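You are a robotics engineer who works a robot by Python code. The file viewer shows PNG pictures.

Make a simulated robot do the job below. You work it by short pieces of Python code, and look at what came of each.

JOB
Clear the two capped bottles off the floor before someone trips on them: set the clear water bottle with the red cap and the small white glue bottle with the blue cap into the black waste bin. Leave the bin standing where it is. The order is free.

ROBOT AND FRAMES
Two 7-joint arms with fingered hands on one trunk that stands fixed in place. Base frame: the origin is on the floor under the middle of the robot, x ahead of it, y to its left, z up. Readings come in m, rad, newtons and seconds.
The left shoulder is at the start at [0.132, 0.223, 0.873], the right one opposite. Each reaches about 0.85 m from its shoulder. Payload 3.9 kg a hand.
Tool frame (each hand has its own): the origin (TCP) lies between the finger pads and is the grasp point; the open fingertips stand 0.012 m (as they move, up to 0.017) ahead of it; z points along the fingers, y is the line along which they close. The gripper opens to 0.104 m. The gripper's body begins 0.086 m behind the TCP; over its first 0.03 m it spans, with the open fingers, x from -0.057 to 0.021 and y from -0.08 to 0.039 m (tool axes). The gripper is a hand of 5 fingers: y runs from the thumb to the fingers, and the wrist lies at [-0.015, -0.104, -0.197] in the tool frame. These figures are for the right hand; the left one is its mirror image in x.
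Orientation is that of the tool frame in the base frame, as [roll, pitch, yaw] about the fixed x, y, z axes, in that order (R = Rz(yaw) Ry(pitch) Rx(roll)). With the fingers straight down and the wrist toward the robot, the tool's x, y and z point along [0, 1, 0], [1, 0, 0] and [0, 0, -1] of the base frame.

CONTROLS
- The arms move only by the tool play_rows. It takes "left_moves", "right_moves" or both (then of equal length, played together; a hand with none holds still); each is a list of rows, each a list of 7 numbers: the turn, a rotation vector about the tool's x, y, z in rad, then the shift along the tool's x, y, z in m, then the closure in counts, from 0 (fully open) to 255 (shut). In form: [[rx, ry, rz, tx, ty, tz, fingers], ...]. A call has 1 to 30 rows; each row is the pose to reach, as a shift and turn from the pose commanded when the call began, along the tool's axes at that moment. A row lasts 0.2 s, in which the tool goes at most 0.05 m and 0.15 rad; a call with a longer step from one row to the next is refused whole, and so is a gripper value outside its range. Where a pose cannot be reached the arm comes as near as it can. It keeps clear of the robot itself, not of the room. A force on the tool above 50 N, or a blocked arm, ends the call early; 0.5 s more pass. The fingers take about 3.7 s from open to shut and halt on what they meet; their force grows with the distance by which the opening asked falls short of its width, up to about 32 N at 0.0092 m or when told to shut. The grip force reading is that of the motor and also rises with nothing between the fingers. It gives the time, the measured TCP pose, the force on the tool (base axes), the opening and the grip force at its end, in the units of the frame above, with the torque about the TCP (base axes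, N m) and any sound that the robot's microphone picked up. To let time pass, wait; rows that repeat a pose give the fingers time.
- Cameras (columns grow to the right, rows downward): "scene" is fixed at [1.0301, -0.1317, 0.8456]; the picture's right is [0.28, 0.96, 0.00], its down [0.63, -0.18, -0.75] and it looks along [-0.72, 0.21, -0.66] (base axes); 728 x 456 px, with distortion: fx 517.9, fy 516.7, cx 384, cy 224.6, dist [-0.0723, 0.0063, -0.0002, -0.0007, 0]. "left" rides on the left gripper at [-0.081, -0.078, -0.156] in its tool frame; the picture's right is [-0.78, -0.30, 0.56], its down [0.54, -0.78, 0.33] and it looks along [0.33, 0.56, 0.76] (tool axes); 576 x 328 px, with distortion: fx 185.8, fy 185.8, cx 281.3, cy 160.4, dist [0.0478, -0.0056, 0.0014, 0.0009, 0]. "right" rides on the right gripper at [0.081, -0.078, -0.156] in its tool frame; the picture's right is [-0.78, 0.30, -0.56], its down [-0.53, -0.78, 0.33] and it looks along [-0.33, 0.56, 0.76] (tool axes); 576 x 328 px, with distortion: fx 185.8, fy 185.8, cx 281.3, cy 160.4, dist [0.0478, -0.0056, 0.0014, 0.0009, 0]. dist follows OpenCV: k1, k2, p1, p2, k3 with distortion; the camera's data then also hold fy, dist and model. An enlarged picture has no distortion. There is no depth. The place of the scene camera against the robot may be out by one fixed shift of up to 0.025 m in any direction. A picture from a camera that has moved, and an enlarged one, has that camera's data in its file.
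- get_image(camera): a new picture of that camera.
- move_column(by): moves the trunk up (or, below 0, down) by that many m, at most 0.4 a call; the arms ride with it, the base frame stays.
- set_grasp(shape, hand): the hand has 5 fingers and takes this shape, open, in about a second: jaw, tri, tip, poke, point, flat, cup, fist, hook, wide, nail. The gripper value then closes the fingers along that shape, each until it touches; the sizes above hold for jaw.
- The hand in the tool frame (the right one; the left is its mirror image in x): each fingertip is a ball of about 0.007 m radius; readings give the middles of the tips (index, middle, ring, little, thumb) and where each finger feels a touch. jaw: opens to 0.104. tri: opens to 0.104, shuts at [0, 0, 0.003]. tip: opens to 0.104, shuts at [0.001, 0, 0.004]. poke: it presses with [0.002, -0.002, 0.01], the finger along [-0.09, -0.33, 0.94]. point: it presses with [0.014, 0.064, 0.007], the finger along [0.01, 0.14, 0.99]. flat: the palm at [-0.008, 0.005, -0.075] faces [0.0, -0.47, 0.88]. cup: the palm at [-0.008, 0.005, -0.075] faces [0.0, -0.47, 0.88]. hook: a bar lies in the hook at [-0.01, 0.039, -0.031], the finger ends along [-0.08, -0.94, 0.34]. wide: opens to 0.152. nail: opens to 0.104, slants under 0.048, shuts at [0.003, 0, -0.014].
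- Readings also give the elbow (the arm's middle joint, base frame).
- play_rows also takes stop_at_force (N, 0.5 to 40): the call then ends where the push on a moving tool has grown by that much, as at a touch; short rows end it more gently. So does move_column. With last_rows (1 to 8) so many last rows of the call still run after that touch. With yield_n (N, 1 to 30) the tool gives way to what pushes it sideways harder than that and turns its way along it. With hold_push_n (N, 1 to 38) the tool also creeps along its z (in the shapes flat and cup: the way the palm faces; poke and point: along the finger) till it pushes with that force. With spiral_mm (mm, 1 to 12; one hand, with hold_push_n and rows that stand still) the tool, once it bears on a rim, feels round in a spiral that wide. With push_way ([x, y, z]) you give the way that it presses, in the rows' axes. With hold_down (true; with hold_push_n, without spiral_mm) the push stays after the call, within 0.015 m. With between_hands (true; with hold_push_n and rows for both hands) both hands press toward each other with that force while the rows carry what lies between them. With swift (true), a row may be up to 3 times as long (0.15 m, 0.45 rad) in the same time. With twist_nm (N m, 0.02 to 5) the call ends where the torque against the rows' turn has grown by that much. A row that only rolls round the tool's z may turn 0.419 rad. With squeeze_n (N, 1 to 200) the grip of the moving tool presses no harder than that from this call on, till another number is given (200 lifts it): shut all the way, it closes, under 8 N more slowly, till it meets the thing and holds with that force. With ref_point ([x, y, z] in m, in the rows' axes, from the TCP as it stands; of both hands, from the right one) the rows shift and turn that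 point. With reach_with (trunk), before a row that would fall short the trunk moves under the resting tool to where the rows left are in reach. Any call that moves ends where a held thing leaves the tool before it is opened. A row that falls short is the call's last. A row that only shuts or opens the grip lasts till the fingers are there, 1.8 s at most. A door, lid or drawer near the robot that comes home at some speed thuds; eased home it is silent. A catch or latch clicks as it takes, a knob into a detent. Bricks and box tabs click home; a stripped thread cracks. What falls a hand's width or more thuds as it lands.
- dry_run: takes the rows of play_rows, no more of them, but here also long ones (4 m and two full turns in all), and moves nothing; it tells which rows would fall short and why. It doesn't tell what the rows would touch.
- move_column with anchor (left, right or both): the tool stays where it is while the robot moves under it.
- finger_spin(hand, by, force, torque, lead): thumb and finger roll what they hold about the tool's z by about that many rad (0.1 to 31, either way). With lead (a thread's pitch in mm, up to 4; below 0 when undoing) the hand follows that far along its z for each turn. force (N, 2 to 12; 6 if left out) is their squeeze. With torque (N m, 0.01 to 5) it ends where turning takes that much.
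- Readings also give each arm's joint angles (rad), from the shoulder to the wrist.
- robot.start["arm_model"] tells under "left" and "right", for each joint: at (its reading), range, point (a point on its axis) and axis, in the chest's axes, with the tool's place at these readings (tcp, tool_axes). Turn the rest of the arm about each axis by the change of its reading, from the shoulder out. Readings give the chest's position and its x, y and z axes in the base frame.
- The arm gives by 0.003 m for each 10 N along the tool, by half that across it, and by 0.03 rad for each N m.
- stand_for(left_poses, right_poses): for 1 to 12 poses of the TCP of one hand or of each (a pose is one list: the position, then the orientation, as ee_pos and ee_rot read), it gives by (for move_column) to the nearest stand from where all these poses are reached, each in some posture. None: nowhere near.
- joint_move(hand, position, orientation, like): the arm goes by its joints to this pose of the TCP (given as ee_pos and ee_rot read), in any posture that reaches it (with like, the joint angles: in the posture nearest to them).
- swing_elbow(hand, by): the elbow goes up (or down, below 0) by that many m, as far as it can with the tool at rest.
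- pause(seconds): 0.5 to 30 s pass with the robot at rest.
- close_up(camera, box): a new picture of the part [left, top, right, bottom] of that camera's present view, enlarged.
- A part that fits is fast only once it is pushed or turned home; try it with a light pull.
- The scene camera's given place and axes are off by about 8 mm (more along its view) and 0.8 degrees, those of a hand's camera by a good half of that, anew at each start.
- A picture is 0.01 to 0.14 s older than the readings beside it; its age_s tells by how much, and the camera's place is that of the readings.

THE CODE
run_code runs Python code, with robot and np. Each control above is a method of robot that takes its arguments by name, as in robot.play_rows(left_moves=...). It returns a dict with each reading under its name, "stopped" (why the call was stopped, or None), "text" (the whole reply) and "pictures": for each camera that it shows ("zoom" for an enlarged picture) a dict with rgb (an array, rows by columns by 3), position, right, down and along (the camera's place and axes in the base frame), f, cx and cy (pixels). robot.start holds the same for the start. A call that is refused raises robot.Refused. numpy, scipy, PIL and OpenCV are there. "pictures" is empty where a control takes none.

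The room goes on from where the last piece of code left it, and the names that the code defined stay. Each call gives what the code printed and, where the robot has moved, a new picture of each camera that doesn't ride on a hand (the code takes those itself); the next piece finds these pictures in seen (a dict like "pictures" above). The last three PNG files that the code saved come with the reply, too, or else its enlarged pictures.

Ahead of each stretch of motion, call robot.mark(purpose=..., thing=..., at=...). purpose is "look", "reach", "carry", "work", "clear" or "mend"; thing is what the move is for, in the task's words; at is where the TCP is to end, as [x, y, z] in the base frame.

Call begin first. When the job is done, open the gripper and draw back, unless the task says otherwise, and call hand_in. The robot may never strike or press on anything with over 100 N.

Request:
begin()

```text
The code runs in /workdir/runs/start0.
time_s: 0.0
left_ee_pos: [0.4993, 0.3793, 0.5691]
left_ee_rot: [-3.14, 0.0, 1.573]
left_force: [-0.1, -0.6, 0.4]
left_moment: [0.02, 0.0, -0.06]
left_gripper_width: 0.1035
left_finger_force: 0.1
left_shape: jaw
left_fingertips: [[-0.0068, 0.0575, 0.0035], [0.0113, 0.0592, 0.0031], [0.0282, 0.0603, -0.0002], [0.043, 0.0566, -0.0187], [0.0003, -0.0583, 0.002]]
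left_joint angles: [0.325, 0.81, 0.244, 2.178, 0.749, -1.398, 0.284]
left_elbow: [0.124, 0.4614, 0.6471]
right_ee_pos: [0.5916, -0.1183, 0.57]
right_ee_rot: [-3.139, 0.001, 1.573]
right_force: [0.9, -0.4, 0.8]
right_moment: [-0.02, 0.0, -0.01]
right_gripper_width: 0.1038
right_finger_force: 0.0
right_shape: jaw
right_fingertips: [[0.0062, 0.0584, 0.0029], [-0.011, 0.0584, 0.0039], [-0.0283, 0.0588, 0.0001], [-0.0426, 0.0575, -0.0189], [0.0003, -0.0597, 0.0026]]
right_joint angles: [1.515, 0.675, -1.304, 1.984, -2.564, 1.449, -1.897]
right_elbow: [0.3684, -0.4143, 0.7471]
trunk travel left (down, up): [-0.033, 0.358]
chest position: [0.0987, 0.0006, 0.8888]
chest axes: [[0.8988, 0.0, -0.4385], [-0.0004, 1.0, -0.0008], [0.4385, 0.0009, 0.8988]]
at 0 s; pictures: scene
```

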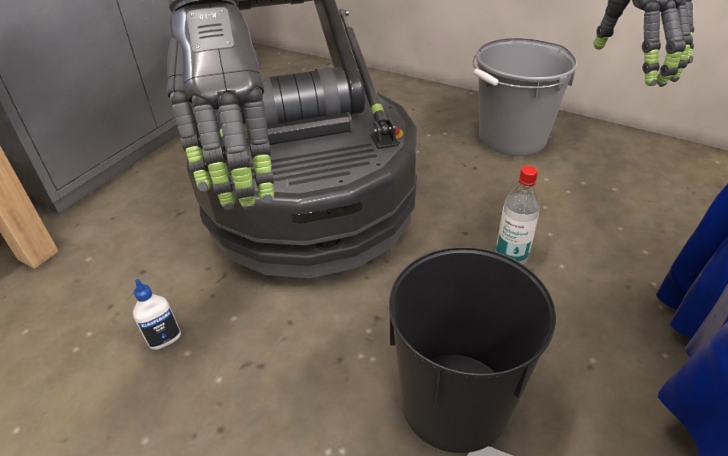

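```python
from PIL import Image
import cv2, json
print(robot.start.keys())
print({k:v for k,v in robot.start['pictures']['scene'].items() if k!='rgb'})
print(robot.start['arm_model'])
L=robot.get_image(camera='left'); R=robot.get_image(camera='right')
print(L['text'])
for n,p in (('left',L),('right',R)):
    q=p['pictures'][n]
    print({k:v for k,v in q.items() if k!='rgb'})
    Image.fromarray(q['rgb']).resize((1152,656),Image.LANCZOS).save(n+'0.png')
Image.fromarray(robot.start['pictures']['scene']['rgb']).resize((1456,912),Image.LANCZOS).save('scene0.png')
```

```text
dict_keys(['stopped', 'text', 'time_s', 'left_ee_pos', 'left_ee_rot', 'left_force', 'left_moment', 'left_gripper_width', 'left_finger_force', 'left_shape', 'left_fingertips', 'left_joint angles', 'left_elbow', 'right_ee_pos', 'right_ee_rot', 'right_force', 'right_moment', 'right_gripper_width', 'right_finger_force', 'right_shape', 'right_fingertips', 'right_joint angles', 'right_elbow', 'trunk travel left (down, up)', 'chest position', 'chest axes', 'pictures', 'arm_model'])
{'position': array([ 1.0301, -0.1317,  0.8456]), 'right': array([0.2773, 0.9608, 0.    ]), 'down': array([ 0.6308, -0.182 , -0.7543]), 'along': array([-0.7248,  0.2091, -0.6565]), 'f': 517.9, 'cx': 384.0, 'cy': 224.6, 'fy': 516.7, 'dist': array([-0.0723,  0.0063, -0.0002, -0.0007,  0.    ]), 'model': 'radial', 'age_s': 0.04}
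{'left': {'at': [0.32498, 0.80913, 0.24435, 2.17782, 0.7491, -1.39783, 0.28414], 'range': [[-1.15192, 2.96706], [-0.40143, 2.56563], [-2.56563, 2.56563], [0.03491, 2.51327], [-2.86234, 2.86234], [-2.00713, 2.00713], [-3.00197, 3.00197]], 'point': [[0.0371, 0.1528, -0.0001], [0.037, 0.2223, -0.0001], [0.0589, 0.2935, -0.0642], [0.1271, 0.463, -0.2043], [0.1968, 0.45, -0.1355], [0.3163, 0.3933, 0.0219], [0.3654, 0.3934, -0.003]], 'axis': [[0.0004, -1.0, -0.0007], [0.9466, 0.0001, 0.3223], [-0.2222, -0.7243, 0.6527], [0.4556, -0.669, -0.5873], [-0.5813, 0.2761, -0.7654], [-0.1255, -0.9598, -0.2509], [-0.892, -0.0015, 0.452]], 'slides': [False, False, False, False, False, False, False], 'tcp': [0.497, 0.3786, -0.1093], 'tool_axes': [[-0.0013, 1.0, 0.0009], [0.8978, 0.0008, 0.4403], [0.4403, 0.0013, -0.8978]]}, 'right': {'at': [1.51564, 0.67597, -1.30359, 1.98409, -2.56424, 1.4495, -1.89752], 'range': [[-1.15192, 2.96706], [-0.40143, 2.56563], [-2.56563, 2.56563], [0.03491, 2.51327], [-2.86234, 2.86234], [-2.00713, 2.00713], [-3.00197, 3.00197]], 'point': [[0.0372, -0.1543, -0.0004], [0.0372, -0.2238, -0.0004], [0.1138, -0.2852, -0.0045], [0.3048, -0.4136, -0.0092], [0.3483, -0.328, 0.0141], [0.4, -0.1347, 0.0614], [0.4491, -0.1346, 0.0365]], 'axis': [[0.0004, -1.0, -0.0007], [-0.052, 0.0007, -0.9986], [0.7793, -0.6253, -0.041], [-0.1147, -0.2067, 0.9716], [0.2513, 0.9403, 0.2297], [-0.4284, 0.3209, -0.8447], [0.892, 0.0008, -0.4521]], 'slides': [False, False, False, False, False, False, False], 'tcp': [0.5806, -0.1195, -0.0697], 'tool_axes': [[-0.0008, 1.0, 0.0003], [0.8979, 0.0006, 0.4403], [0.4403, 0.0006, -0.8979]]}}
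taken
{'position': array([0.4206, 0.2975, 0.7253]), 'right': array([-0.2965, -0.7764, -0.556 ]), 'down': array([-0.7783,  0.5339, -0.3305]), 'along': array([ 0.5535,  0.3348, -0.7626]), 'f': 185.8, 'cx': 281.3, 'cy': 160.4, 'fy': 185.8, 'dist': array([ 0.0478, -0.0056,  0.0014,  0.0009,  0.    ]), 'model': 'radial', 'age_s': 0.036}
{'position': array([ 0.5135, -0.037 ,  0.7259]), 'right': array([ 0.2968, -0.7753,  0.5576]), 'down': array([-0.7774, -0.5352, -0.3305]), 'along': array([ 0.5547, -0.3354, -0.7615]), 'f': 185.8, 'cx': 281.3, 'cy': 160.4, 'fy': 185.8, 'dist': array([ 0.0478, -0.0056,  0.0014,  0.0009,  0.    ]), 'model': 'radial', 'age_s': 0.038}
at 0 s; pictures: left0.png, right0.png, scene0.png
```

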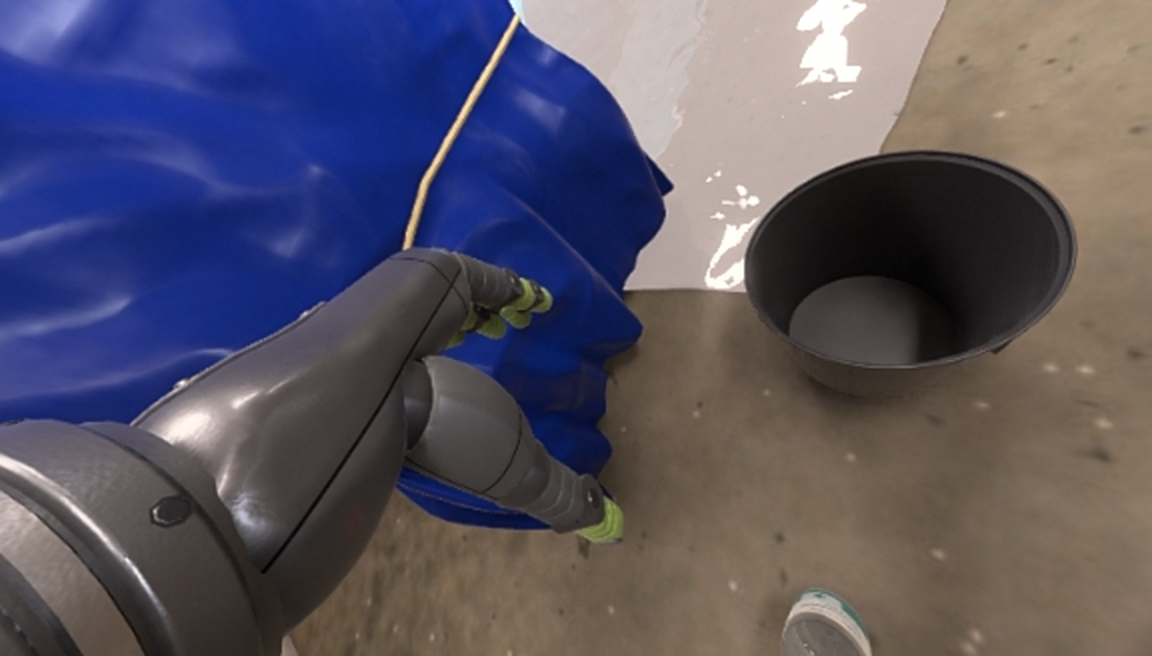

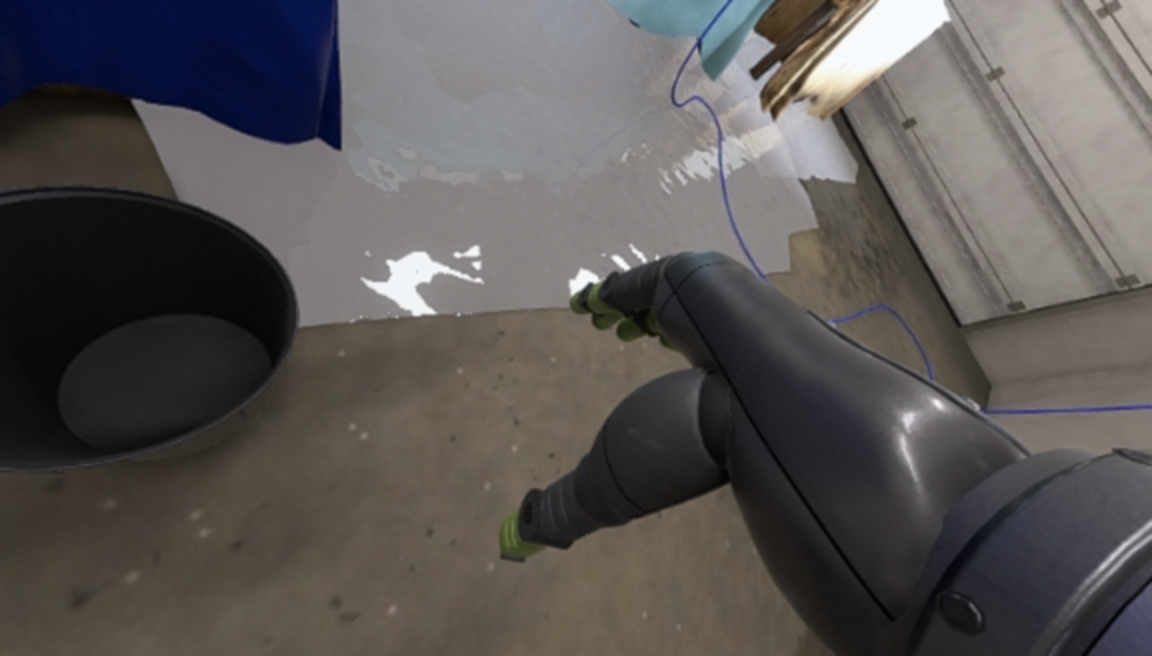

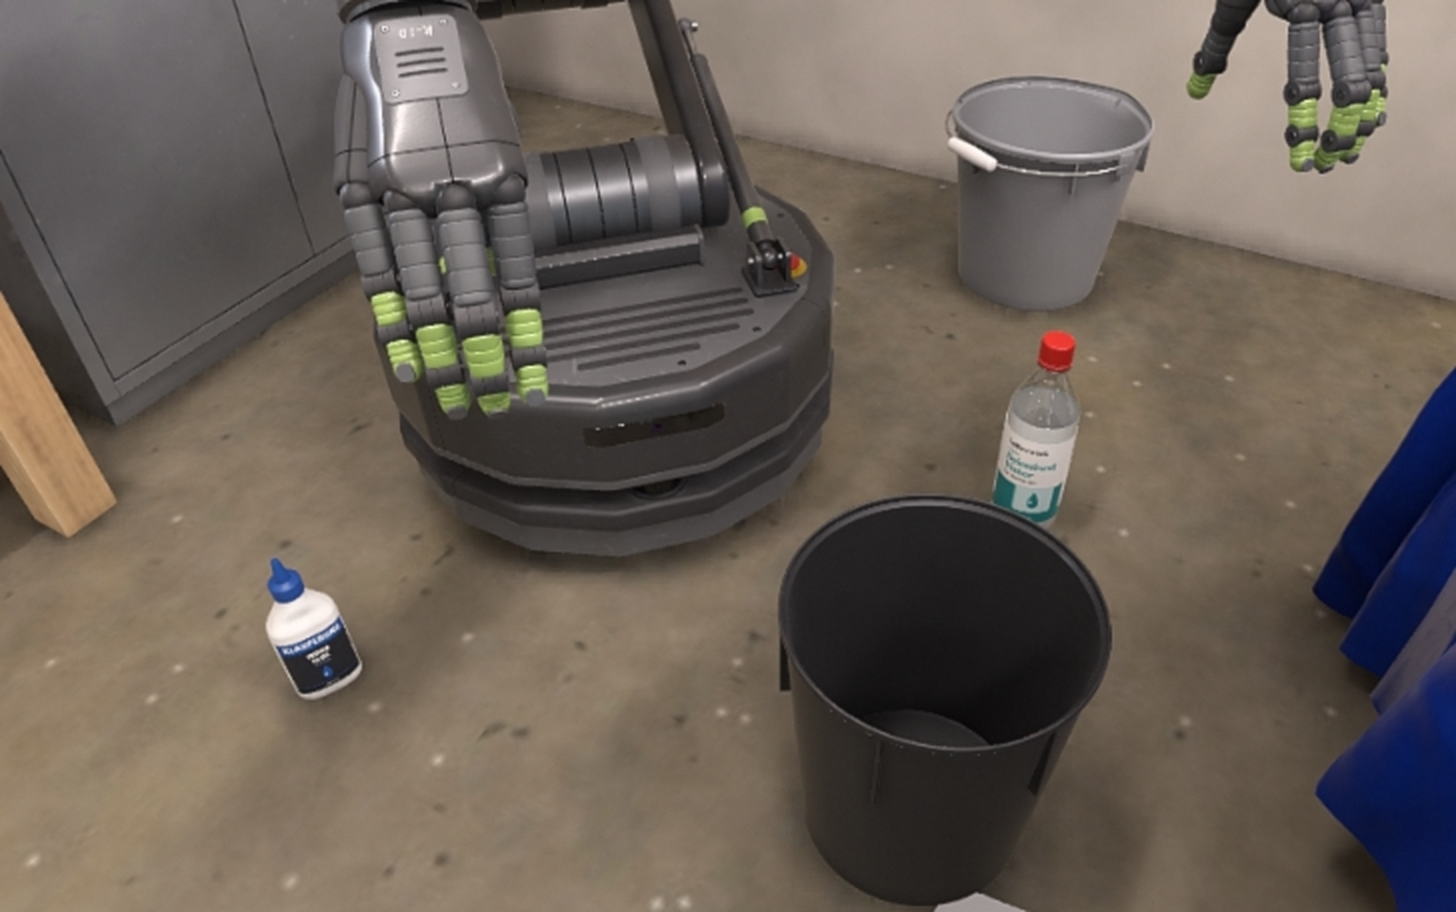

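```python
Z={}
for n,b in (('glue',[110,270,210,360]),('water',[460,155,580,275]),('bin',[370,236,580,456])):
    z=robot.close_up(camera='scene',box=b)['pictures']['zoom']
    Z[n]=z
    print(n,z['rgb'].shape,{k:v for k,v in z.items() if k!='rgb'})
    Image.fromarray(z['rgb']).save('z_'+n+'.png')
```

```text
glue (453, 728, 3) {'position': array([ 1.0301, -0.1317,  0.8456]), 'right': array([0.2773, 0.9608, 0.    ]), 'down': array([ 0.6308, -0.182 , -0.7543]), 'along': array([-0.7248,  0.2091, -0.6565]), 'f': 2516.5, 'cx': 1472.7, 'cy': -223.4, 'age_s': 0.04}
water (453, 728, 3) {'position': array([ 1.0301, -0.1317,  0.8456]), 'right': array([0.2773, 0.9608, 0.    ]), 'down': array([ 0.6308, -0.182 , -0.7543]), 'along': array([-0.7248,  0.2091, -0.6565]), 'f': 1928.4, 'cx': -147.5, 'cy': 263.0, 'age_s': 0.04}
bin (453, 728, 3) {'position': array([ 1.0301, -0.1317,  0.8456]), 'right': array([0.2773, 0.9608, 0.    ]), 'down': array([ 0.6308, -0.182 , -0.7543]), 'along': array([-0.7248,  0.2091, -0.6565]), 'f': 1035.5, 'cx': 176.6, 'cy': -22.9, 'age_s': 0.04}
at 0 s; pictures: z_glue.png, z_water.png, z_bin.png
```

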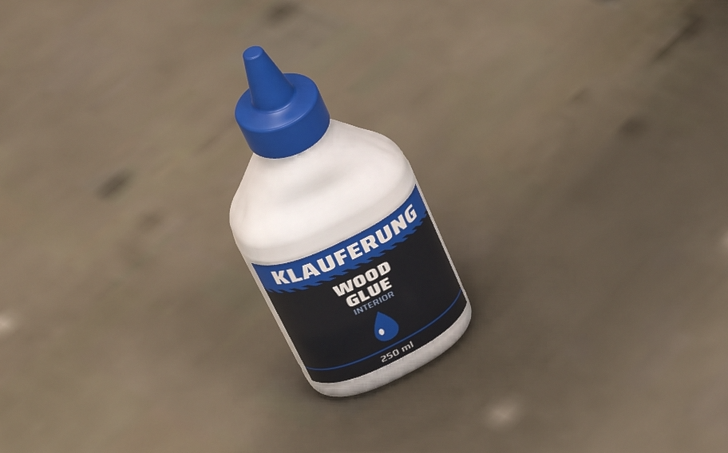

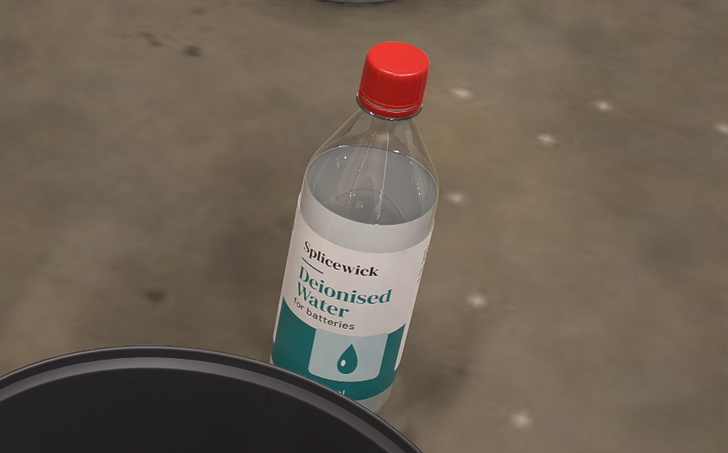

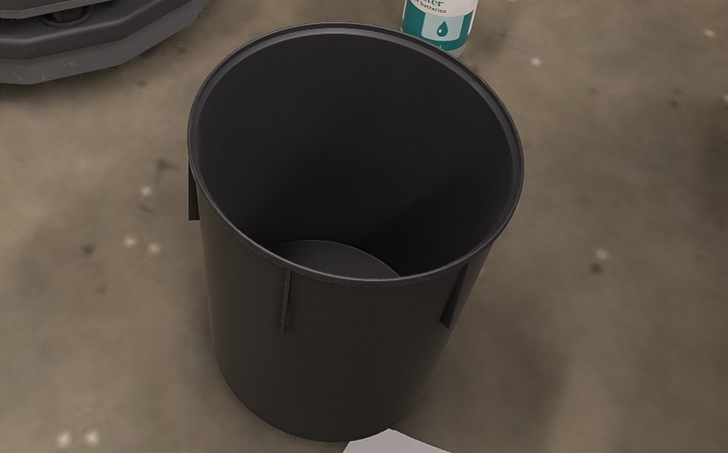

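```python
from scipy.spatial.transform import Rotation as Rot, Slerp
from scipy.optimize import least_squares
np.set_printoptions(precision=4,suppress=True,linewidth=150)
def K(c): return np.array([[c['f'],0,c['cx']],[0,c.get('fy',c['f']),c['cy']],[0,0,1.]])
def Rc(c): return np.array([c['right'],c['down'],c['along']])
def ray(c,u,v):
    d=np.array(c.get('dist',np.zeros(5)),float)
    p=cv2.undistortPointsIter(np.array([[[u,v]]],float),K(c),d,None,None,(3,100,1e-9))[0,0]
    r=Rc(c).T@np.array([p[0],p[1],1]); return r/np.linalg.norm(r)
def onz(c,u,v,z=0):
    r=ray(c,u,v); o=np.array(c['position']); return o+r*(z-o[2])/r[2]
def proj(c,P):
    P=np.atleast_2d(P).astype(float); q=(P-np.array(c['position']))@Rc(c).T
    d=np.array(c.get('dist',np.zeros(5)),float)
    return cv2.projectPoints(q,np.zeros(3),np.zeros(3),K(c),d)[0][:,0]
def tri(obs):
    A=np.zeros((3,3));b=np.zeros(3)
    for c,u,v in obs:
        r=ray(c,u,v);M=np.eye(3)-np.outer(r,r);A+=M;b+=M@np.array(c['position'])
    return np.linalg.solve(A,b)
S0=robot.start['pictures']['scene'];L0=L['pictures']['left'];R0=R['pictures']['right']
for uv in ((330,396),(400,376),(460,340),(471,315)): print('glue',onz(Z['glue'],*uv))
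for z in (.12,.14,.15,.16,.17): print(z,onz(Z['glue'],253,51,z))
for z in (.18,.2,.22,.24,.26): print('w',z,onz(Z['water'],398,58,z))
print(onz(Z['water'],378,413,0))
for n,b in (('rh',[170,120,290,220]),('lh',[580,0,710,100])):
    z=robot.close_up(camera='scene',box=b)['pictures']['zoom'];Z[n]=z
    im=z['rgb'].copy()
    h='right' if n=='rh' else 'left'
    Rm=Rot.from_euler('xyz',robot.start[h+'_ee_rot']).as_matrix()
    P=np.array(robot.start[h+'_fingertips'])@Rm.T+robot.start[h+'_ee_pos']
    for p,PP in zip(proj(z,P),P):
        print(n,p)
        cv2.circle(im,tuple(int(round(x)) for x in p),int(.007*z['f']/((PP-z['position'])@z['along'])),(255,0,0),1)
    Image.fromarray(im).save('z_'+n+'.png')
z=robot.close_up(camera='left',box=[370,268,466,328])['pictures']['zoom'];Z['lw']=z
Image.fromarray(z['rgb']).save('z_lw.png')
```

```text
glue [ 0.3318 -0.4048  0.    ]
glue [ 0.3295 -0.3783  0.    ]
glue [ 0.3179 -0.3553 -0.    ]
glue [ 0.3061 -0.3512  0.    ]
0.12 [ 0.2537 -0.4032  0.12  ]
0.14 [ 0.2751 -0.3957  0.14  ]
0.15 [ 0.2858 -0.392   0.15  ]
0.16 [ 0.2965 -0.3882  0.16  ]
0.17 [ 0.3072 -0.3845  0.17  ]
w 0.18 [0.2062 0.446  0.18  ]
w 0.2 [0.2309 0.4287 0.2   ]
w 0.22 [0.2557 0.4113 0.22  ]
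w 0.24 [0.2804 0.394  0.24  ]
w 0.26 [0.3052 0.3766 0.26  ]
[ 0.3205  0.4084 -0.    ]
rh [626.1218 308.5251]
rh [540.4206 327.0004]
rh [449.1012 327.718 ]
rh [354.9001 257.0218]
rh [529.098   22.2528]
lh [443.3244 370.4167]
lh [499.6139 363.9924]
lh [554.595  347.9608]
lh [613.1722 276.4021]
lh [224.6803 214.7265]
at 0 s; pictures: z_rh.png, z_lh.png, z_lw.png
```

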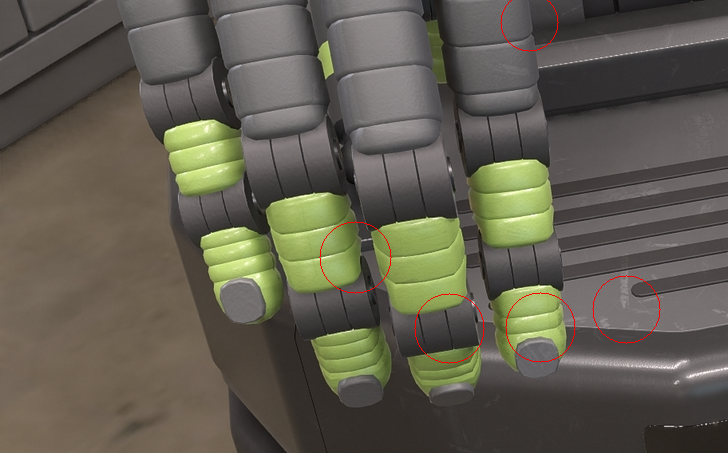

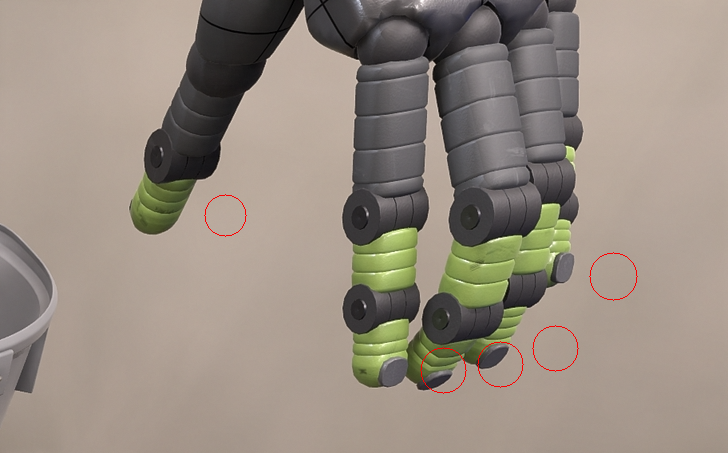

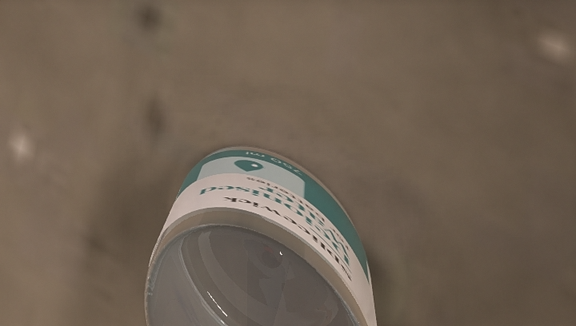

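```python
def tips(r,h):
    Rm=Rot.from_euler('xyz',r[h+'_ee_rot']).as_matrix()
    return np.array(r[h+'_fingertips'])@Rm.T+r[h+'_ee_pos']
def corr(c,x):
    c=dict(c);D=Rot.from_rotvec(x[3:6]).as_matrix()
    c['position']=np.array(c['position'])+x[:3]
    for k in ('right','down','along'): c[k]=D@np.array(c[k])
    return c
PR=tips(robot.start,'right')[:4];PL=tips(robot.start,'left')
uR=np.array([(530,338),(444,366),(354,367),(243,286)]);uL=np.array([(378,364),(430,361),(484,344),(549,266),(153,212)])
def res(x):
    return np.r_[(proj(corr(Z['rh'],x),PR)-uR).ravel()/7,(proj(corr(Z['lh'],x),PL)-uL).ravel()/5,x[:3]/.016,x[3:]/.01]
s=least_squares(res,np.zeros(6));xs=s.x;print(xs,s.fun)
def floor(c,x0=.1,x1=.9,y0=-.55,y1=.65,ppm=1000,z=0):
    xx,yy=np.meshgrid(np.arange(x0,x1,1/ppm),np.arange(y0,y1,1/ppm),indexing='ij')
    P=np.c_[xx.ravel(),yy.ravel(),np.full(xx.size,z)]
    uv=proj(c,P).reshape(xx.shape+(2,)).astype(np.float32)
    q=(P-c['position'])@Rc(c).T
    bad=((q[:,2]<=0)|(np.hypot(q[:,0],q[:,1])>2.2*q[:,2])).reshape(xx.shape)
    uv[bad]=-10
    return cv2.remap(c['rgb'],uv[...,0],uv[...,1],cv2.INTER_CUBIC)
Image.fromarray(floor(corr(S0,xs))).save('fS.png')
Z['lf']=robot.close_up(camera='left',box=[280,150,576,328])['pictures']['zoom']
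Z['rf']=robot.close_up(camera='right',box=[0,150,296,328])['pictures']['zoom']
Image.fromarray(floor(Z['lf'])).save('fL.png')
Image.fromarray(floor(Z['rf'])).save('fR.png')
```

```text
[-0.0039  0.015  -0.0003 -0.0061  0.0019 -0.0169] [-0.0288  0.2361 -0.2285 -0.8686 -0.8119 -0.6512  0.7858  0.9806 -0.4764  0.4414  0.388  -0.4106  0.5362 -0.3822 -1.0511  0.7085  1.0885 -0.1263
 -0.2438  0.9392 -0.0178 -0.61    0.1865 -1.6931]
at 0 s; pictures: fS.png, fL.png, fR.png
```

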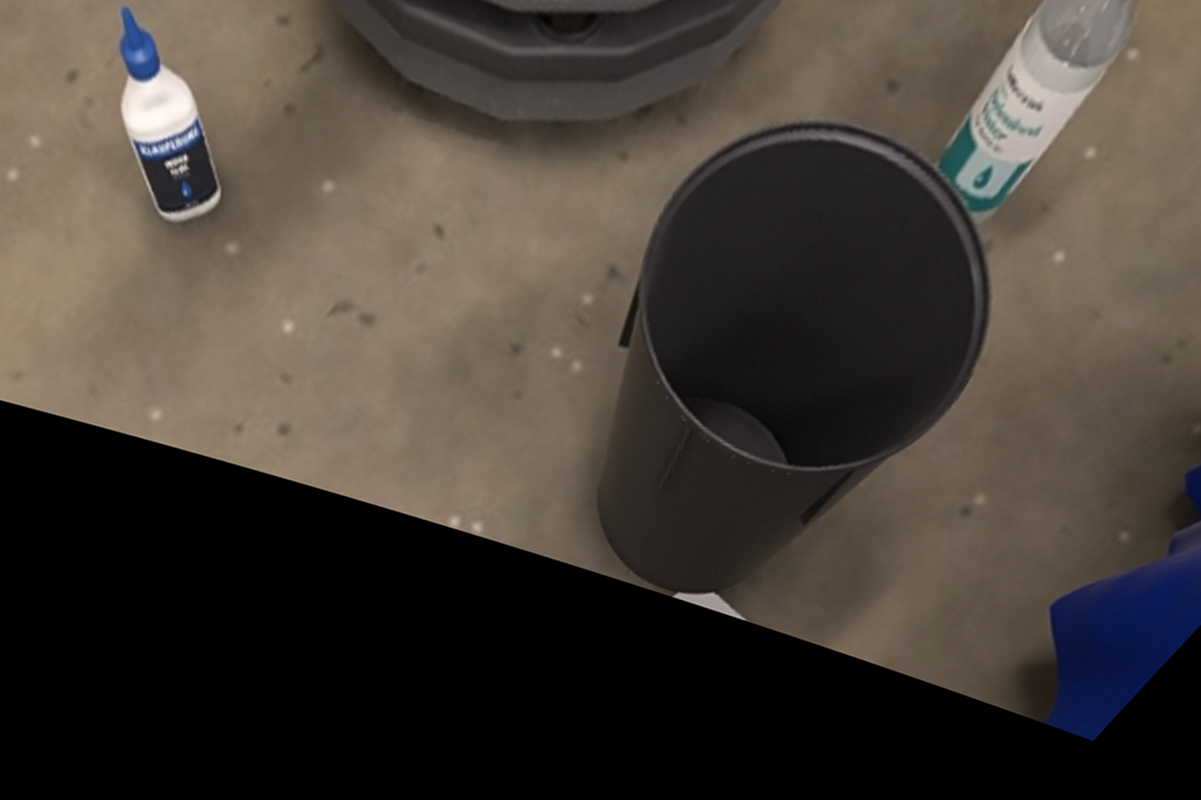

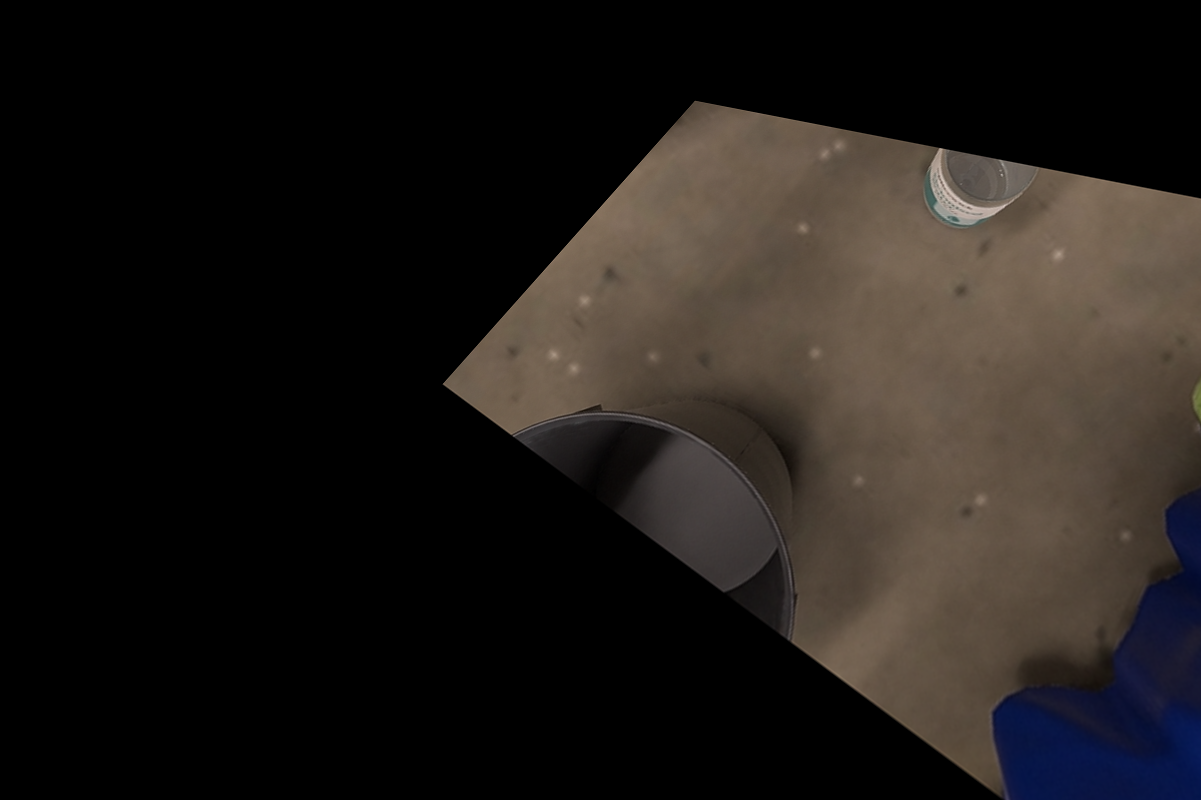

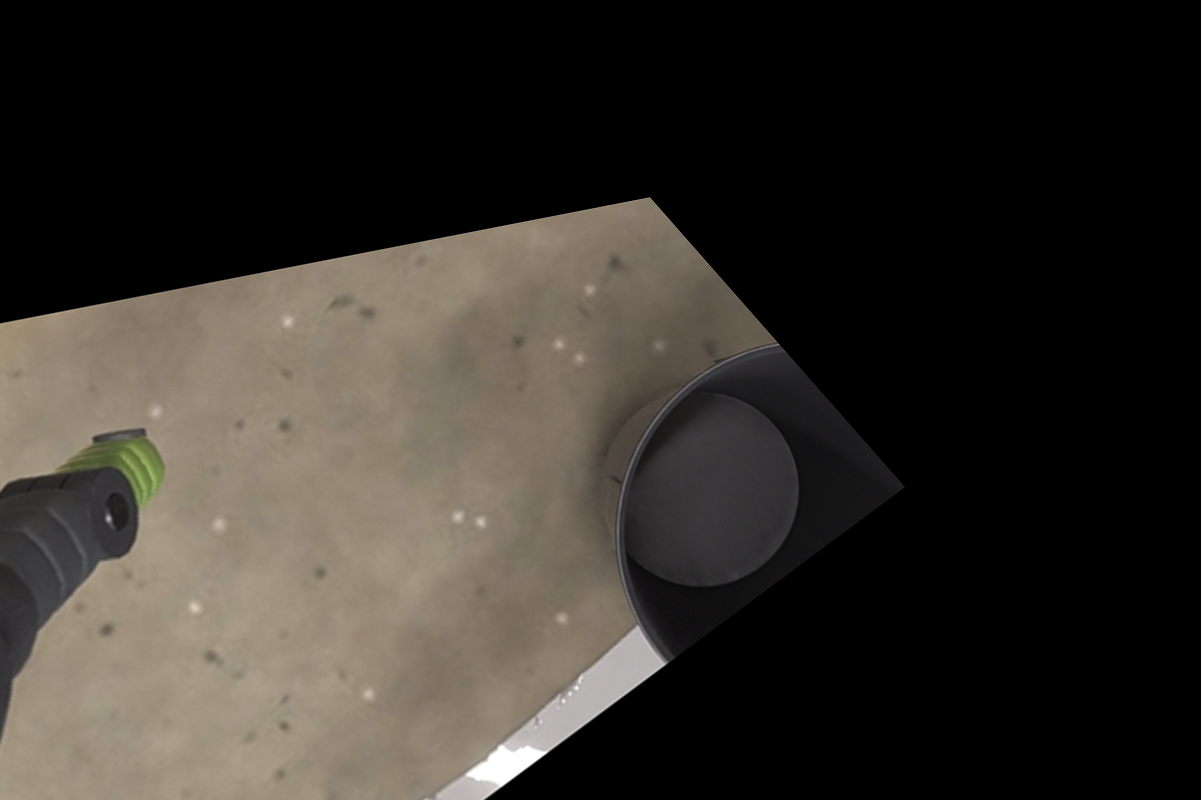

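```python
ZG=corr(Z['glue'],xs);ZW=corr(Z['water'],xs);ZB=corr(Z['bin'],xs)
def onaxis(c,u,v,xy):
    r=ray(c,u,v);o=c['position'];t=((np.array(xy)-o[:2])@r[:2])/(r[:2]@r[:2]);return o+t*r
for uv in ((312,384),(335,396),(400,376),(455,343),(471,315)): print('glue',onz(ZG,*uv))
for n,uv in (('tip',(253,51)),('captop',(276,100)),('capL',(236,113)),('capR',(317,88)),('capbotL',(249,144)),('capbotR',(330,119)),('shL',(230,220)),('shR',(406,160))): print(n,onaxis(ZG,*uv,(0.299,-0.364)))
for n,uv in (('captop',(398,58)),('capL',(366,56)),('capR',(430,64)),('capbotL',(358,97)),('capbotR',(423,105)),('shL',(304,178)),('shR',(439,198)),('lowL',(272,350)),('lowR',(397,372))): print(n,onaxis(ZW,*uv,(0.292,0.410)))
rim=[(188,140),(200,90),(250,41),(330,22),(420,40),(490,88),(524,165),(505,225),(450,270),(370,287),(290,270),(220,213)]
def res(p): return [np.hypot(*(onz(ZB,u,v,p[2])[:2]-p[:2]))-p[3] for u,v in rim]+[p[0]-.595,p[1]-.146]
s=least_squares(res,[.6,.15,.27,.12]);print(s.x,s.fun)
def down(yaw,tilt=0,roll=0):
    # yaw: heading of tool y (deg); tilt>0 : fingers lean outward along heading
    R0_=np.array([[0,1,0],[1,0,0],[0,0,-1.]]).T
    return Rot.from_euler('z',yaw,degrees=True).as_matrix()@Rot.from_euler('y',-tilt,degrees=True).as_matrix()@Rot.from_euler('x',roll,degrees=True).as_matrix()@R0_
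def pose(p,Rm): return [float(x) for x in list(p)+list(Rot.from_matrix(Rm).as_euler('xyz'))]
print(robot.stand_for(right_poses=[pose([.3,-.364,.1],down(0))]))
for z in (.1,.13,.16,.2,.25,.3):
    print(z,robot.stand_for(right_poses=[pose([.595,.146,z],down(38))])['text'],'|',robot.stand_for(left_poses=[pose([.595,.146,z],down(-10))])['text'])
```

```text
glue [ 0.3113 -0.391   0.    ]
glue [ 0.3201 -0.382   0.    ]
glue [ 0.3178 -0.3572  0.    ]
glue [ 0.3076 -0.3359  0.    ]
glue [ 0.295  -0.3296  0.    ]
tip [ 0.2981 -0.3612  0.1728]
captop [ 0.2981 -0.3613  0.1463]
capL [ 0.3027 -0.3743  0.1484]
capR [ 0.2939 -0.3478  0.1439]
capbotL [ 0.3029 -0.375   0.1316]
capbotR [ 0.294  -0.3481  0.1267]
shL [ 0.3093 -0.3908  0.1007]
shR [ 0.2893 -0.3304  0.0915]
captop [0.2931 0.4116 0.2451]
capL [0.2836 0.3979 0.2429]
capR [0.3033 0.4251 0.2451]
capbotL [0.2838 0.3981 0.2156]
capbotR [0.3041 0.4261 0.2182]
shL [0.2727 0.3808 0.1545]
shR [0.3168 0.4415 0.159 ]
lowL [0.2729 0.381  0.0184]
lowR [0.3173 0.442  0.0228]
[0.5948 0.1456 0.2644 0.1205] [-0.0009 -0.0007  0.0013  0.0012 -0.0003 -0.0004 -0.0006 -0.0014 -0.0001  0.0021  0.0022 -0.0024 -0.0002 -0.0004]
{'stopped': None, 'text': 'by: 0.0', 'by': 0.0, 'pictures': {}}
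0.1 by: None | by: None
0.13 by: None | by: None
0.16 by: None | by: None
0.2 by: None | by: 0.0
0.25 by: None | by: 0.0
0.3 by: None | by: 0.0
at 0 s; pictures: scene
```

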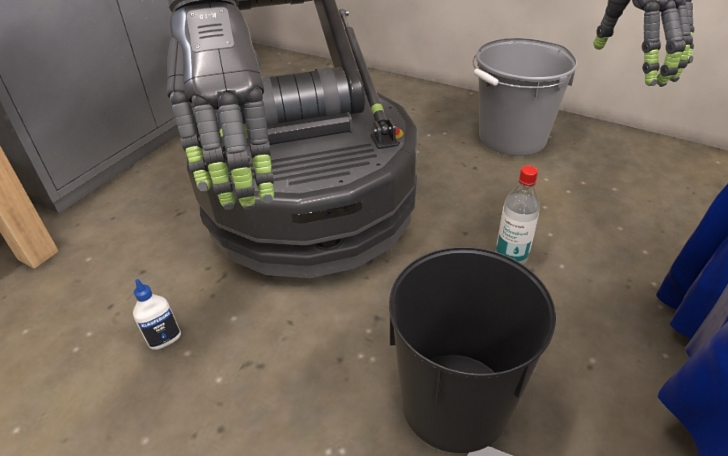

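```python
AM=robot.start['arm_model']
def fk(h,q,st,full=False):
    m=AM[h];Rm=np.eye(3);t=np.zeros(3);pts=[]
    for i in range(7):
        a=np.array(m['axis'][i]);a/=np.linalg.norm(a);p=np.array(m['point'][i])
        pts.append(Rm@p+t)
        D=Rot.from_rotvec(a*(q[i]-m['at'][i])).as_matrix()
        t=t+Rm@(p-D@p);Rm=Rm@D
    C=np.array(st['chest axes']).T;c=np.array(st['chest position'])
    P=C@(Rm@np.array(m['tcp'])+t)+c;RR=C@Rm@np.array(m['tool_axes']).T
    if full: return P,RR,np.array(pts)@C.T+c
    return P,RR
st=robot.start
for h in ('left','right'):
    P,RR,pts=fk(h,st[h+'_joint angles'],st,True);print(P,RR,pts,sep='\n')
    print('wrist in tool',RR.T@(pts[5]-P),RR.T@(pts[6]-P))
for e in (.035,.2,.3,.4,.6,1):
    q=list(st['left_joint angles']);q[3]=e;pts=fk('left',q,st,True)[2];print(e,np.linalg.norm(pts[5]-pts[1]))
def cur(r,h): return np.array(r[h+'_ee_pos']),Rot.from_euler('xyz',r[h+'_ee_rot']).as_matrix()
def row(p0,R0_,p,Rm,g): return [float(x) for x in list(Rot.from_matrix(R0_.T@Rm).as_rotvec())+list(R0_.T@(np.array(p)-p0))]+[g]
p0,Rr=cur(st,'left')
print(robot.dry_run(left_moves=[row(p0,Rr,[.58,.15,z],down(-10),0) for z in (.45,.3,.2,.17,.14)]))
p0,Rr=cur(st,'right')
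print(robot.dry_run(right_moves=[row(p0,Rr,[.57,.12,z],down(38),0) for z in (.45,.4,.35,.3,.25,.2,.17,.14)]))
```

```text
[0.4973 0.3792 0.5724]
[[-0.0007  1.      0.0018]
 [ 1.      0.0007  0.0016]
 [ 0.0016  0.0018 -1.    ]]
[[0.1319 0.1534 0.8723]
 [0.1318 0.2229 0.8723]
 [0.1234 0.2941 0.8051]
 [0.1232 0.4636 0.6493]
 [0.216  0.4506 0.6805]
 [0.3924 0.3939 0.7696]
 [0.4256 0.394  0.7257]]
wrist in tool [ 0.0151 -0.1045 -0.1974] [ 0.0151 -0.0713 -0.1534]
[ 0.5897 -0.1183  0.5713]
[[-0.0018  1.0001  0.001 ]
 [ 1.      0.0018  0.0007]
 [ 0.0008  0.001  -1.0001]]
[[ 0.132  -0.1537  0.8723]
 [ 0.132  -0.2232  0.8723]
 [ 0.1992 -0.2845  0.835 ]
 [ 0.3689 -0.4127  0.747 ]
 [ 0.4181 -0.3271  0.7487]
 [ 0.485  -0.1337  0.7684]
 [ 0.5182 -0.1335  0.7244]]
wrist in tool [-0.015  -0.1045 -0.1973] [-0.015  -0.0713 -0.1533]
0.035 0.630623195226995
0.2 0.6308736177516224
0.3 0.6289391881391555
0.4 0.6254354018073972
0.6 0.6137588859638055
1 0.5722215130691746
{'stopped': None, 'text': 'left hand would fall short: row 5 (row 5: the arm is stretched; short by 0.006 m and 0.0 rad; no clear posture reaches the last pose from here; with reach_with the robot looks for a place from which the rows are in reach)\nleft fingertips at the last pose, as now bent (base frame): [[0.636, 0.134, 0.14], [0.64, 0.15, 0.139], [0.644, 0.167, 0.143], [0.644, 0.182, 0.162], [0.522, 0.16, 0.141]]', 'left hand would fall short': 'row 5 (row 5: the arm is stretched; short by 0.006 m and 0.0 rad; no clear posture reaches the last pose from here; with reach_with the robot looks for a place from which the rows are in reach)', 'left fingertips at the last pose, as now bent (base frame)': [[0.636, 0.134, 0.14], [0.64, 0.15, 0.139], [0.644, 0.167, 0.143], [0.644, 0.182, 0.162], [0.522, 0.16, 0.141]], 'pictures':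 {}}
{'stopped': None, 'text': 'right hand would fall short: row 6, 7, 8 (row 6: the arm is stretched; short by 0.034 m and 0.0 rad; no clear posture reaches the last pose from here; with reach_with the robot looks for a place from which the rows are in reach)\nright fingertips at the last pose, as now bent (base frame): [[0.613, 0.16, 0.138], [0.625, 0.147, 0.137], [0.635, 0.134, 0.141], [0.643, 0.121, 0.16], [0.525, 0.083, 0.139]]', 'right hand would fall short': 'row 6, 7, 8 (row 6: the arm is stretched; short by 0.034 m and 0.0 rad; no clear posture reaches the last pose from here; with reach_with the robot looks for a place from which the rows are in reach)', 'right fingertips at the last pose, as now bent (base frame)': [[0.613, 0.16, 0.138], [0.625, 0.147, 0.137], [0.635, 0.134, 0.141], [0.643, 0.121, 0.16], [0.525, 0.083, 0.139]], 'pictures': {}}
at 0 s; pictures: scene
```

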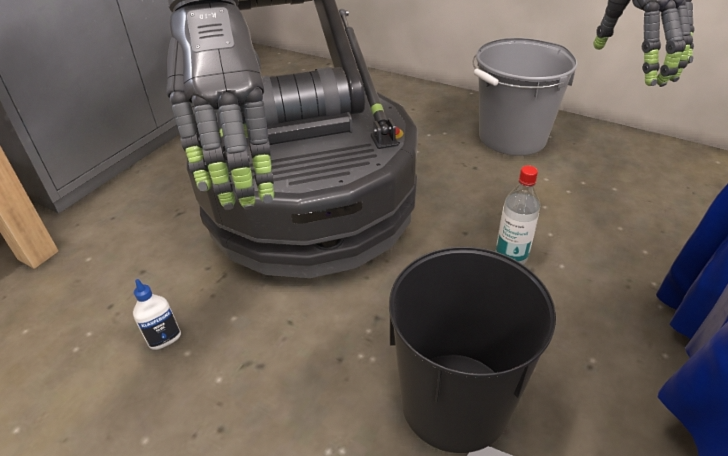

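```python
for z in np.arange(.22,.13,-.01):
    print(round(z,3),robot.stand_for(left_poses=[pose([.595,.146,z],down(-10))])['text'])
for z in np.arange(.32,.19,-.02):
    print('R',round(z,3),robot.stand_for(right_poses=[pose([.56,.115,z],down(38))])['text'])
for z in np.arange(.1,-.01,-.01):
    print('Rg',round(z,3),robot.stand_for(right_poses=[pose([.3,-.36,z],down(0))])['text'])
p0,Rr=cur(st,'right')
for tl in (0,10,20):
  for z in (.22,.2,.18,.14):
    print(tl,z,robot.dry_run(right_moves=[row(p0,Rr,[.55,.11,zz],down(38,tl),0) for zz in (.45,z)])['text'].split('\n')[0])
```

```text
0.22 by: 0.0
0.21 by: 0.0
0.2 by: 0.0
0.19 by: None
0.18 by: None
0.17 by: None
0.16 by: None
0.15 by: None
0.14 by: None
R 0.32 by: 0.0
R 0.3 by: 0.0
R 0.28 by: 0.0
R 0.26 by: None
R 0.24 by: None
R 0.22 by: None
R 0.2 by: None
Rg 0.1 by: 0.0
Rg 0.09 by: None
Rg 0.08 by: None
Rg 0.07 by: None
Rg 0.06 by: None
Rg 0.05 by: None
Rg 0.04 by: None
Rg 0.03 by: None
Rg 0.02 by: None
Rg 0.01 by: None
Rg 0.0 by: None
0 0.22 every row is in reach
0 0.2 right hand would fall short: row 2 (row 2: the arm is stretched; short by 0.011 m and 0.0 rad; no clear posture reaches the last pose from here; with reach_with the robot looks for a place from which the rows are in reach)
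0 0.18 right hand would fall short: row 2 (row 2: the arm is stretched; short by 0.031 m and 0.0 rad; no clear posture reaches the last pose from here; with reach_with the robot looks for a place from which the rows are in reach)
0 0.14 right hand would fall short: row 2 (row 2: the arm is stretched; short by 0.072 m and 0.0 rad; no clear posture reaches the last pose from here; with reach_with the robot looks for a place from which the rows are in reach)
10 0.22 right hand would fall short: row 1, 2 (row 1: joint 5 at its end (1 is at the shoulder); short by 0.012 m and 0.035 rad; another posture of the arm reaches the last pose; with reach_with the robot looks for a place from which the rows are in reach)
10 0.2 right hand would fall short: row 1, 2 (row 1: joint 5 at its end (1 is at the shoulder); short by 0.012 m and 0.035 rad; no clear posture reaches the last pose from here; with reach_with the robot looks for a place from which the rows are in reach)
10 0.18 right hand would fall short: row 1, 2 (row 1: joint 5 at its end (1 is at the shoulder); short by 0.012 m and 0.035 rad; no clear posture reaches the last pose from here; with reach_with the robot looks for a place from which the rows are in reach)
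10 0.14 right hand would fall short: row 1, 2 (row 1: joint 5 at its end (1 is at the shoulder); short by 0.012 m and 0.035 rad; no clear posture reaches the last pose from here; with reach_with the robot looks for a place from which the rows are in reach)
20 0.22 right hand would fall short: row 1, 2 (row 1: joint 5 at its end (1 is at the shoulder); short by 0.116 m and 0.332 rad; another posture of the arm reaches the last pose; with reach_with the robot looks for a place from which the rows are in reach)
20 0.2 right hand would fall short: row 1, 2 (row 1: joint 5 at its end (1 is at the shoulder); short by 0.116 m and 0.332 rad; no clear posture reaches the last pose from here; with reach_with the robot looks for a place from which the rows are in reach)
20 0.18 right hand would fall short: row 1, 2 (row 1: joint 5 at its end (1 is at the shoulder); short by 0.116 m and 0.332 rad; no clear posture reaches the last pose from here; with reach_with the robot looks for a place from which the rows are in reach)
20 0.14 right hand would fall short: row 1, 2 (row 1: joint 5 at its end (1 is at the shoulder); short by 0.116 m and 0.332 rad; no clear posture reaches the last pose from here; with reach_with the robot looks for a place from which the rows are in reach)
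at 0 s; pictures: scene
```

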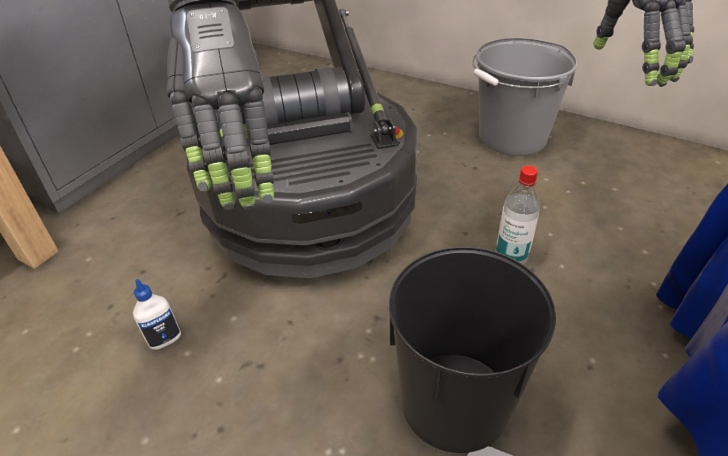

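```python
robot.mark(purpose='reach',thing='small white glue bottle with the blue cap',at=[0.592,-0.118,0.537])
st=robot.move_column(by=-0.033)
print(st['text'])
for h in ('left','right'):
    P,RR,pts=fk(h,st[h+'_joint angles'],st,True);print(P,pts[1])
p0,Rr=cur(st,'right')
for z in (.2,.18,.16,.14):
    print(z,robot.dry_run(right_moves=[row(p0,Rr,[.55,.11,zz],down(38),0) for zz in (.45,z)])['text'].split('\n')[0])
```

```text
time_s: 1.1
left_ee_pos: [0.4996, 0.3785, 0.5383]
left_ee_rot: [3.142, 0.004, 1.574]
left_force: [-0.4, 0.6, -0.2]
left_moment: [-0.02, 0.01, 0.0]
left_gripper_width: 0.1035
left_finger_force: 0.0
left_shape: jaw
left_fingertips: [[-0.0068, 0.0575, 0.0035], [0.0113, 0.0592, 0.0031], [0.0282, 0.0603, -0.0002], [0.043, 0.0566, -0.0187], [0.0003, -0.0583, 0.002]]
left_joint angles: [0.274, 0.955, 0.311, 2.257, 0.833, -1.325, 0.405]
left_elbow: [0.1208, 0.4952, 0.6411]
right_ee_pos: [0.592, -0.1181, 0.538]
right_ee_rot: [3.138, -0.001, 1.571]
right_force: [0.3, 0.2, 1.4]
right_moment: [-0.01, -0.01, -0.01]
right_gripper_width: 0.1038
right_finger_force: 0.0
right_shape: jaw
right_fingertips: [[0.0062, 0.0584, 0.0029], [-0.011, 0.0584, 0.0039], [-0.0283, 0.0588, 0.0001], [-0.0426, 0.0575, -0.0189], [0.0003, -0.0597, 0.0026]]
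right_joint angles: [1.644, 0.705, -1.328, 2.079, -2.538, 1.501, -1.841]
right_elbow: [0.39, -0.4191, 0.7133]
trunk travel left (down, up): [0.0, 0.391]
chest position: [0.1221, 0.0006, 0.844]
chest axes: [[0.8569, -0.0005, -0.5155], [0.0, 1.0, -0.0009], [0.5155, 0.0007, 0.8569]]
[0.4987 0.3781 0.5414] [0.1538 0.2229 0.8246]
[ 0.5909 -0.119   0.5406] [ 0.1538 -0.2232  0.8247]
0.2 every row is in reach
0.18 every row is in reach
0.16 every row is in reach
0.14 right hand would fall short: row 2 (row 2: the arm is stretched; short by 0.009 m and 0.0 rad; no clear posture reaches the last pose from here; with reach_with the robot looks for a place from which the rows are in reach)
at 1 s; pictures: scene
```

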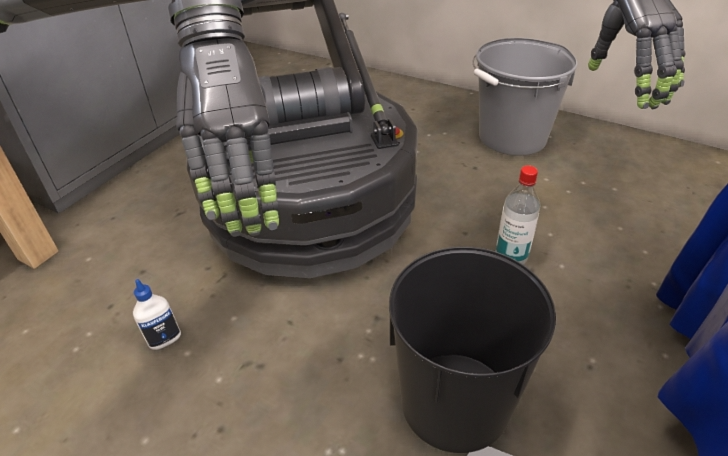

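```python
SC=corr(S0,xs)
for uv in ((34,267),(58,250),(20,260),(57,211),(175,135)): print(uv,onz(SC,*uv))
for n,b in (('leg',[0,100,160,300]),('wr',[60,0,360,150])):
    z=robot.close_up(camera='scene',box=b)['pictures']['zoom'];Z[n]=z
    Image.fromarray(z['rgb']).save('z_'+n+'.png')
def bez(P,s):
    P=[np.array(p,float) for p in P]
    while len(P)>1: P=[(1-s)*a+s*b for a,b in zip(P[:-1],P[1:])]
    return P[0]
def path(p0,R0_,ctrl,R1,g0,g1,n,rot_span=(0,1)):
    P=[p0]+list(ctrl);ss=np.linspace(0,1,400);pts=np.array([bez(P,s) for s in ss])
    d=np.r_[0,np.cumsum(np.linalg.norm(np.diff(pts,axis=0),axis=1))]
    sl=Slerp([0,1],Rot.from_matrix([R0_,R1]));out=[]
    for i in range(1,n+1):
        t=i/n;u=t*t*(3-2*t)
        p=bez(P,np.interp(u*d[-1],d,ss)) if d[-1]>1e-9 else p0
        w=np.clip((u-rot_span[0])/(rot_span[1]-rot_span[0]),0,1)
        out.append((p,sl(w).as_matrix(),int(round(g0+(g1-g0)*t))))
    return out
def rows(p0,R0_,way): return [row(p0,R0_,p,Rm,g) for p,Rm,g in way]
p0,Rr=cur(st,'right')
for psi in (10,0,-15):
    w1=path(p0,Rr,[[.36,-.36,.42],[.299,-.36,.33],[.299,-.36,.142]],down(psi),0,100,12)
    w2=path(w1[-1][0],w1[-1][1],[[.3,-.36,.4],[.42,-.2,.47],[.572,.127,.46]],down(40),100,100,11)
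    w3=path(w2[-1][0],w2[-1][1],[[.572,.127,.175]],down(40),100,100,7)
    print(psi,robot.dry_run(right_moves=rows(p0,Rr,w1+w2+w3))['text'])
```

```text
(34, 267) [-0.0058 -0.6684  0.    ]
(58, 250) [-0.052  -0.6207  0.    ]
(20, 260) [-0.0423 -0.7077  0.    ]
(57, 211) [-0.2178 -0.6495  0.    ]
(175, 135) [-0.5183 -0.3419  0.    ]
10 every row is in reach
right fingertips at the last pose, as now bent (base frame): [[0.611, 0.167, 0.171], [0.622, 0.155, 0.17], [0.633, 0.142, 0.174], [0.641, 0.129, 0.193], [0.525, 0.088, 0.173]]
0 right hand would fall short: row 18, 19 (row 18: joint 5 at its end (1 is at the shoulder); short by 0.022 m and 0.017 rad; another posture of the arm reaches the last pose; with reach_with the robot looks for a place from which the rows are in reach)
right fingertips at the last pose, as now bent (base frame): [[0.611, 0.167, 0.171], [0.622, 0.155, 0.17], [0.633, 0.142, 0.174], [0.641, 0.129, 0.193], [0.525, 0.088, 0.173]]
-15 right hand would fall short: row 5, 6, 7, 8, 9, 10, 11, 12, 13, 14, 15, 16, 17, 18, 19, 20, 21, 22, 23, 24, 25, 26, 27, 28, 29, 30 (row 5: joint 5 at its end (1 is at the shoulder); short by 0.025 m and 0.017 rad; another posture of the arm reaches the last pose; with reach_with the robot looks for a place from which the rows are in reach)
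right fingertips at the last pose, as now bent (base frame): [[0.611, 0.167, 0.171], [0.622, 0.155, 0.17], [0.633, 0.142, 0.174], [0.641, 0.129, 0.193], [0.525, 0.088, 0.173]]
at 1 s; pictures: scene, z_leg.png, z_wr.png
```

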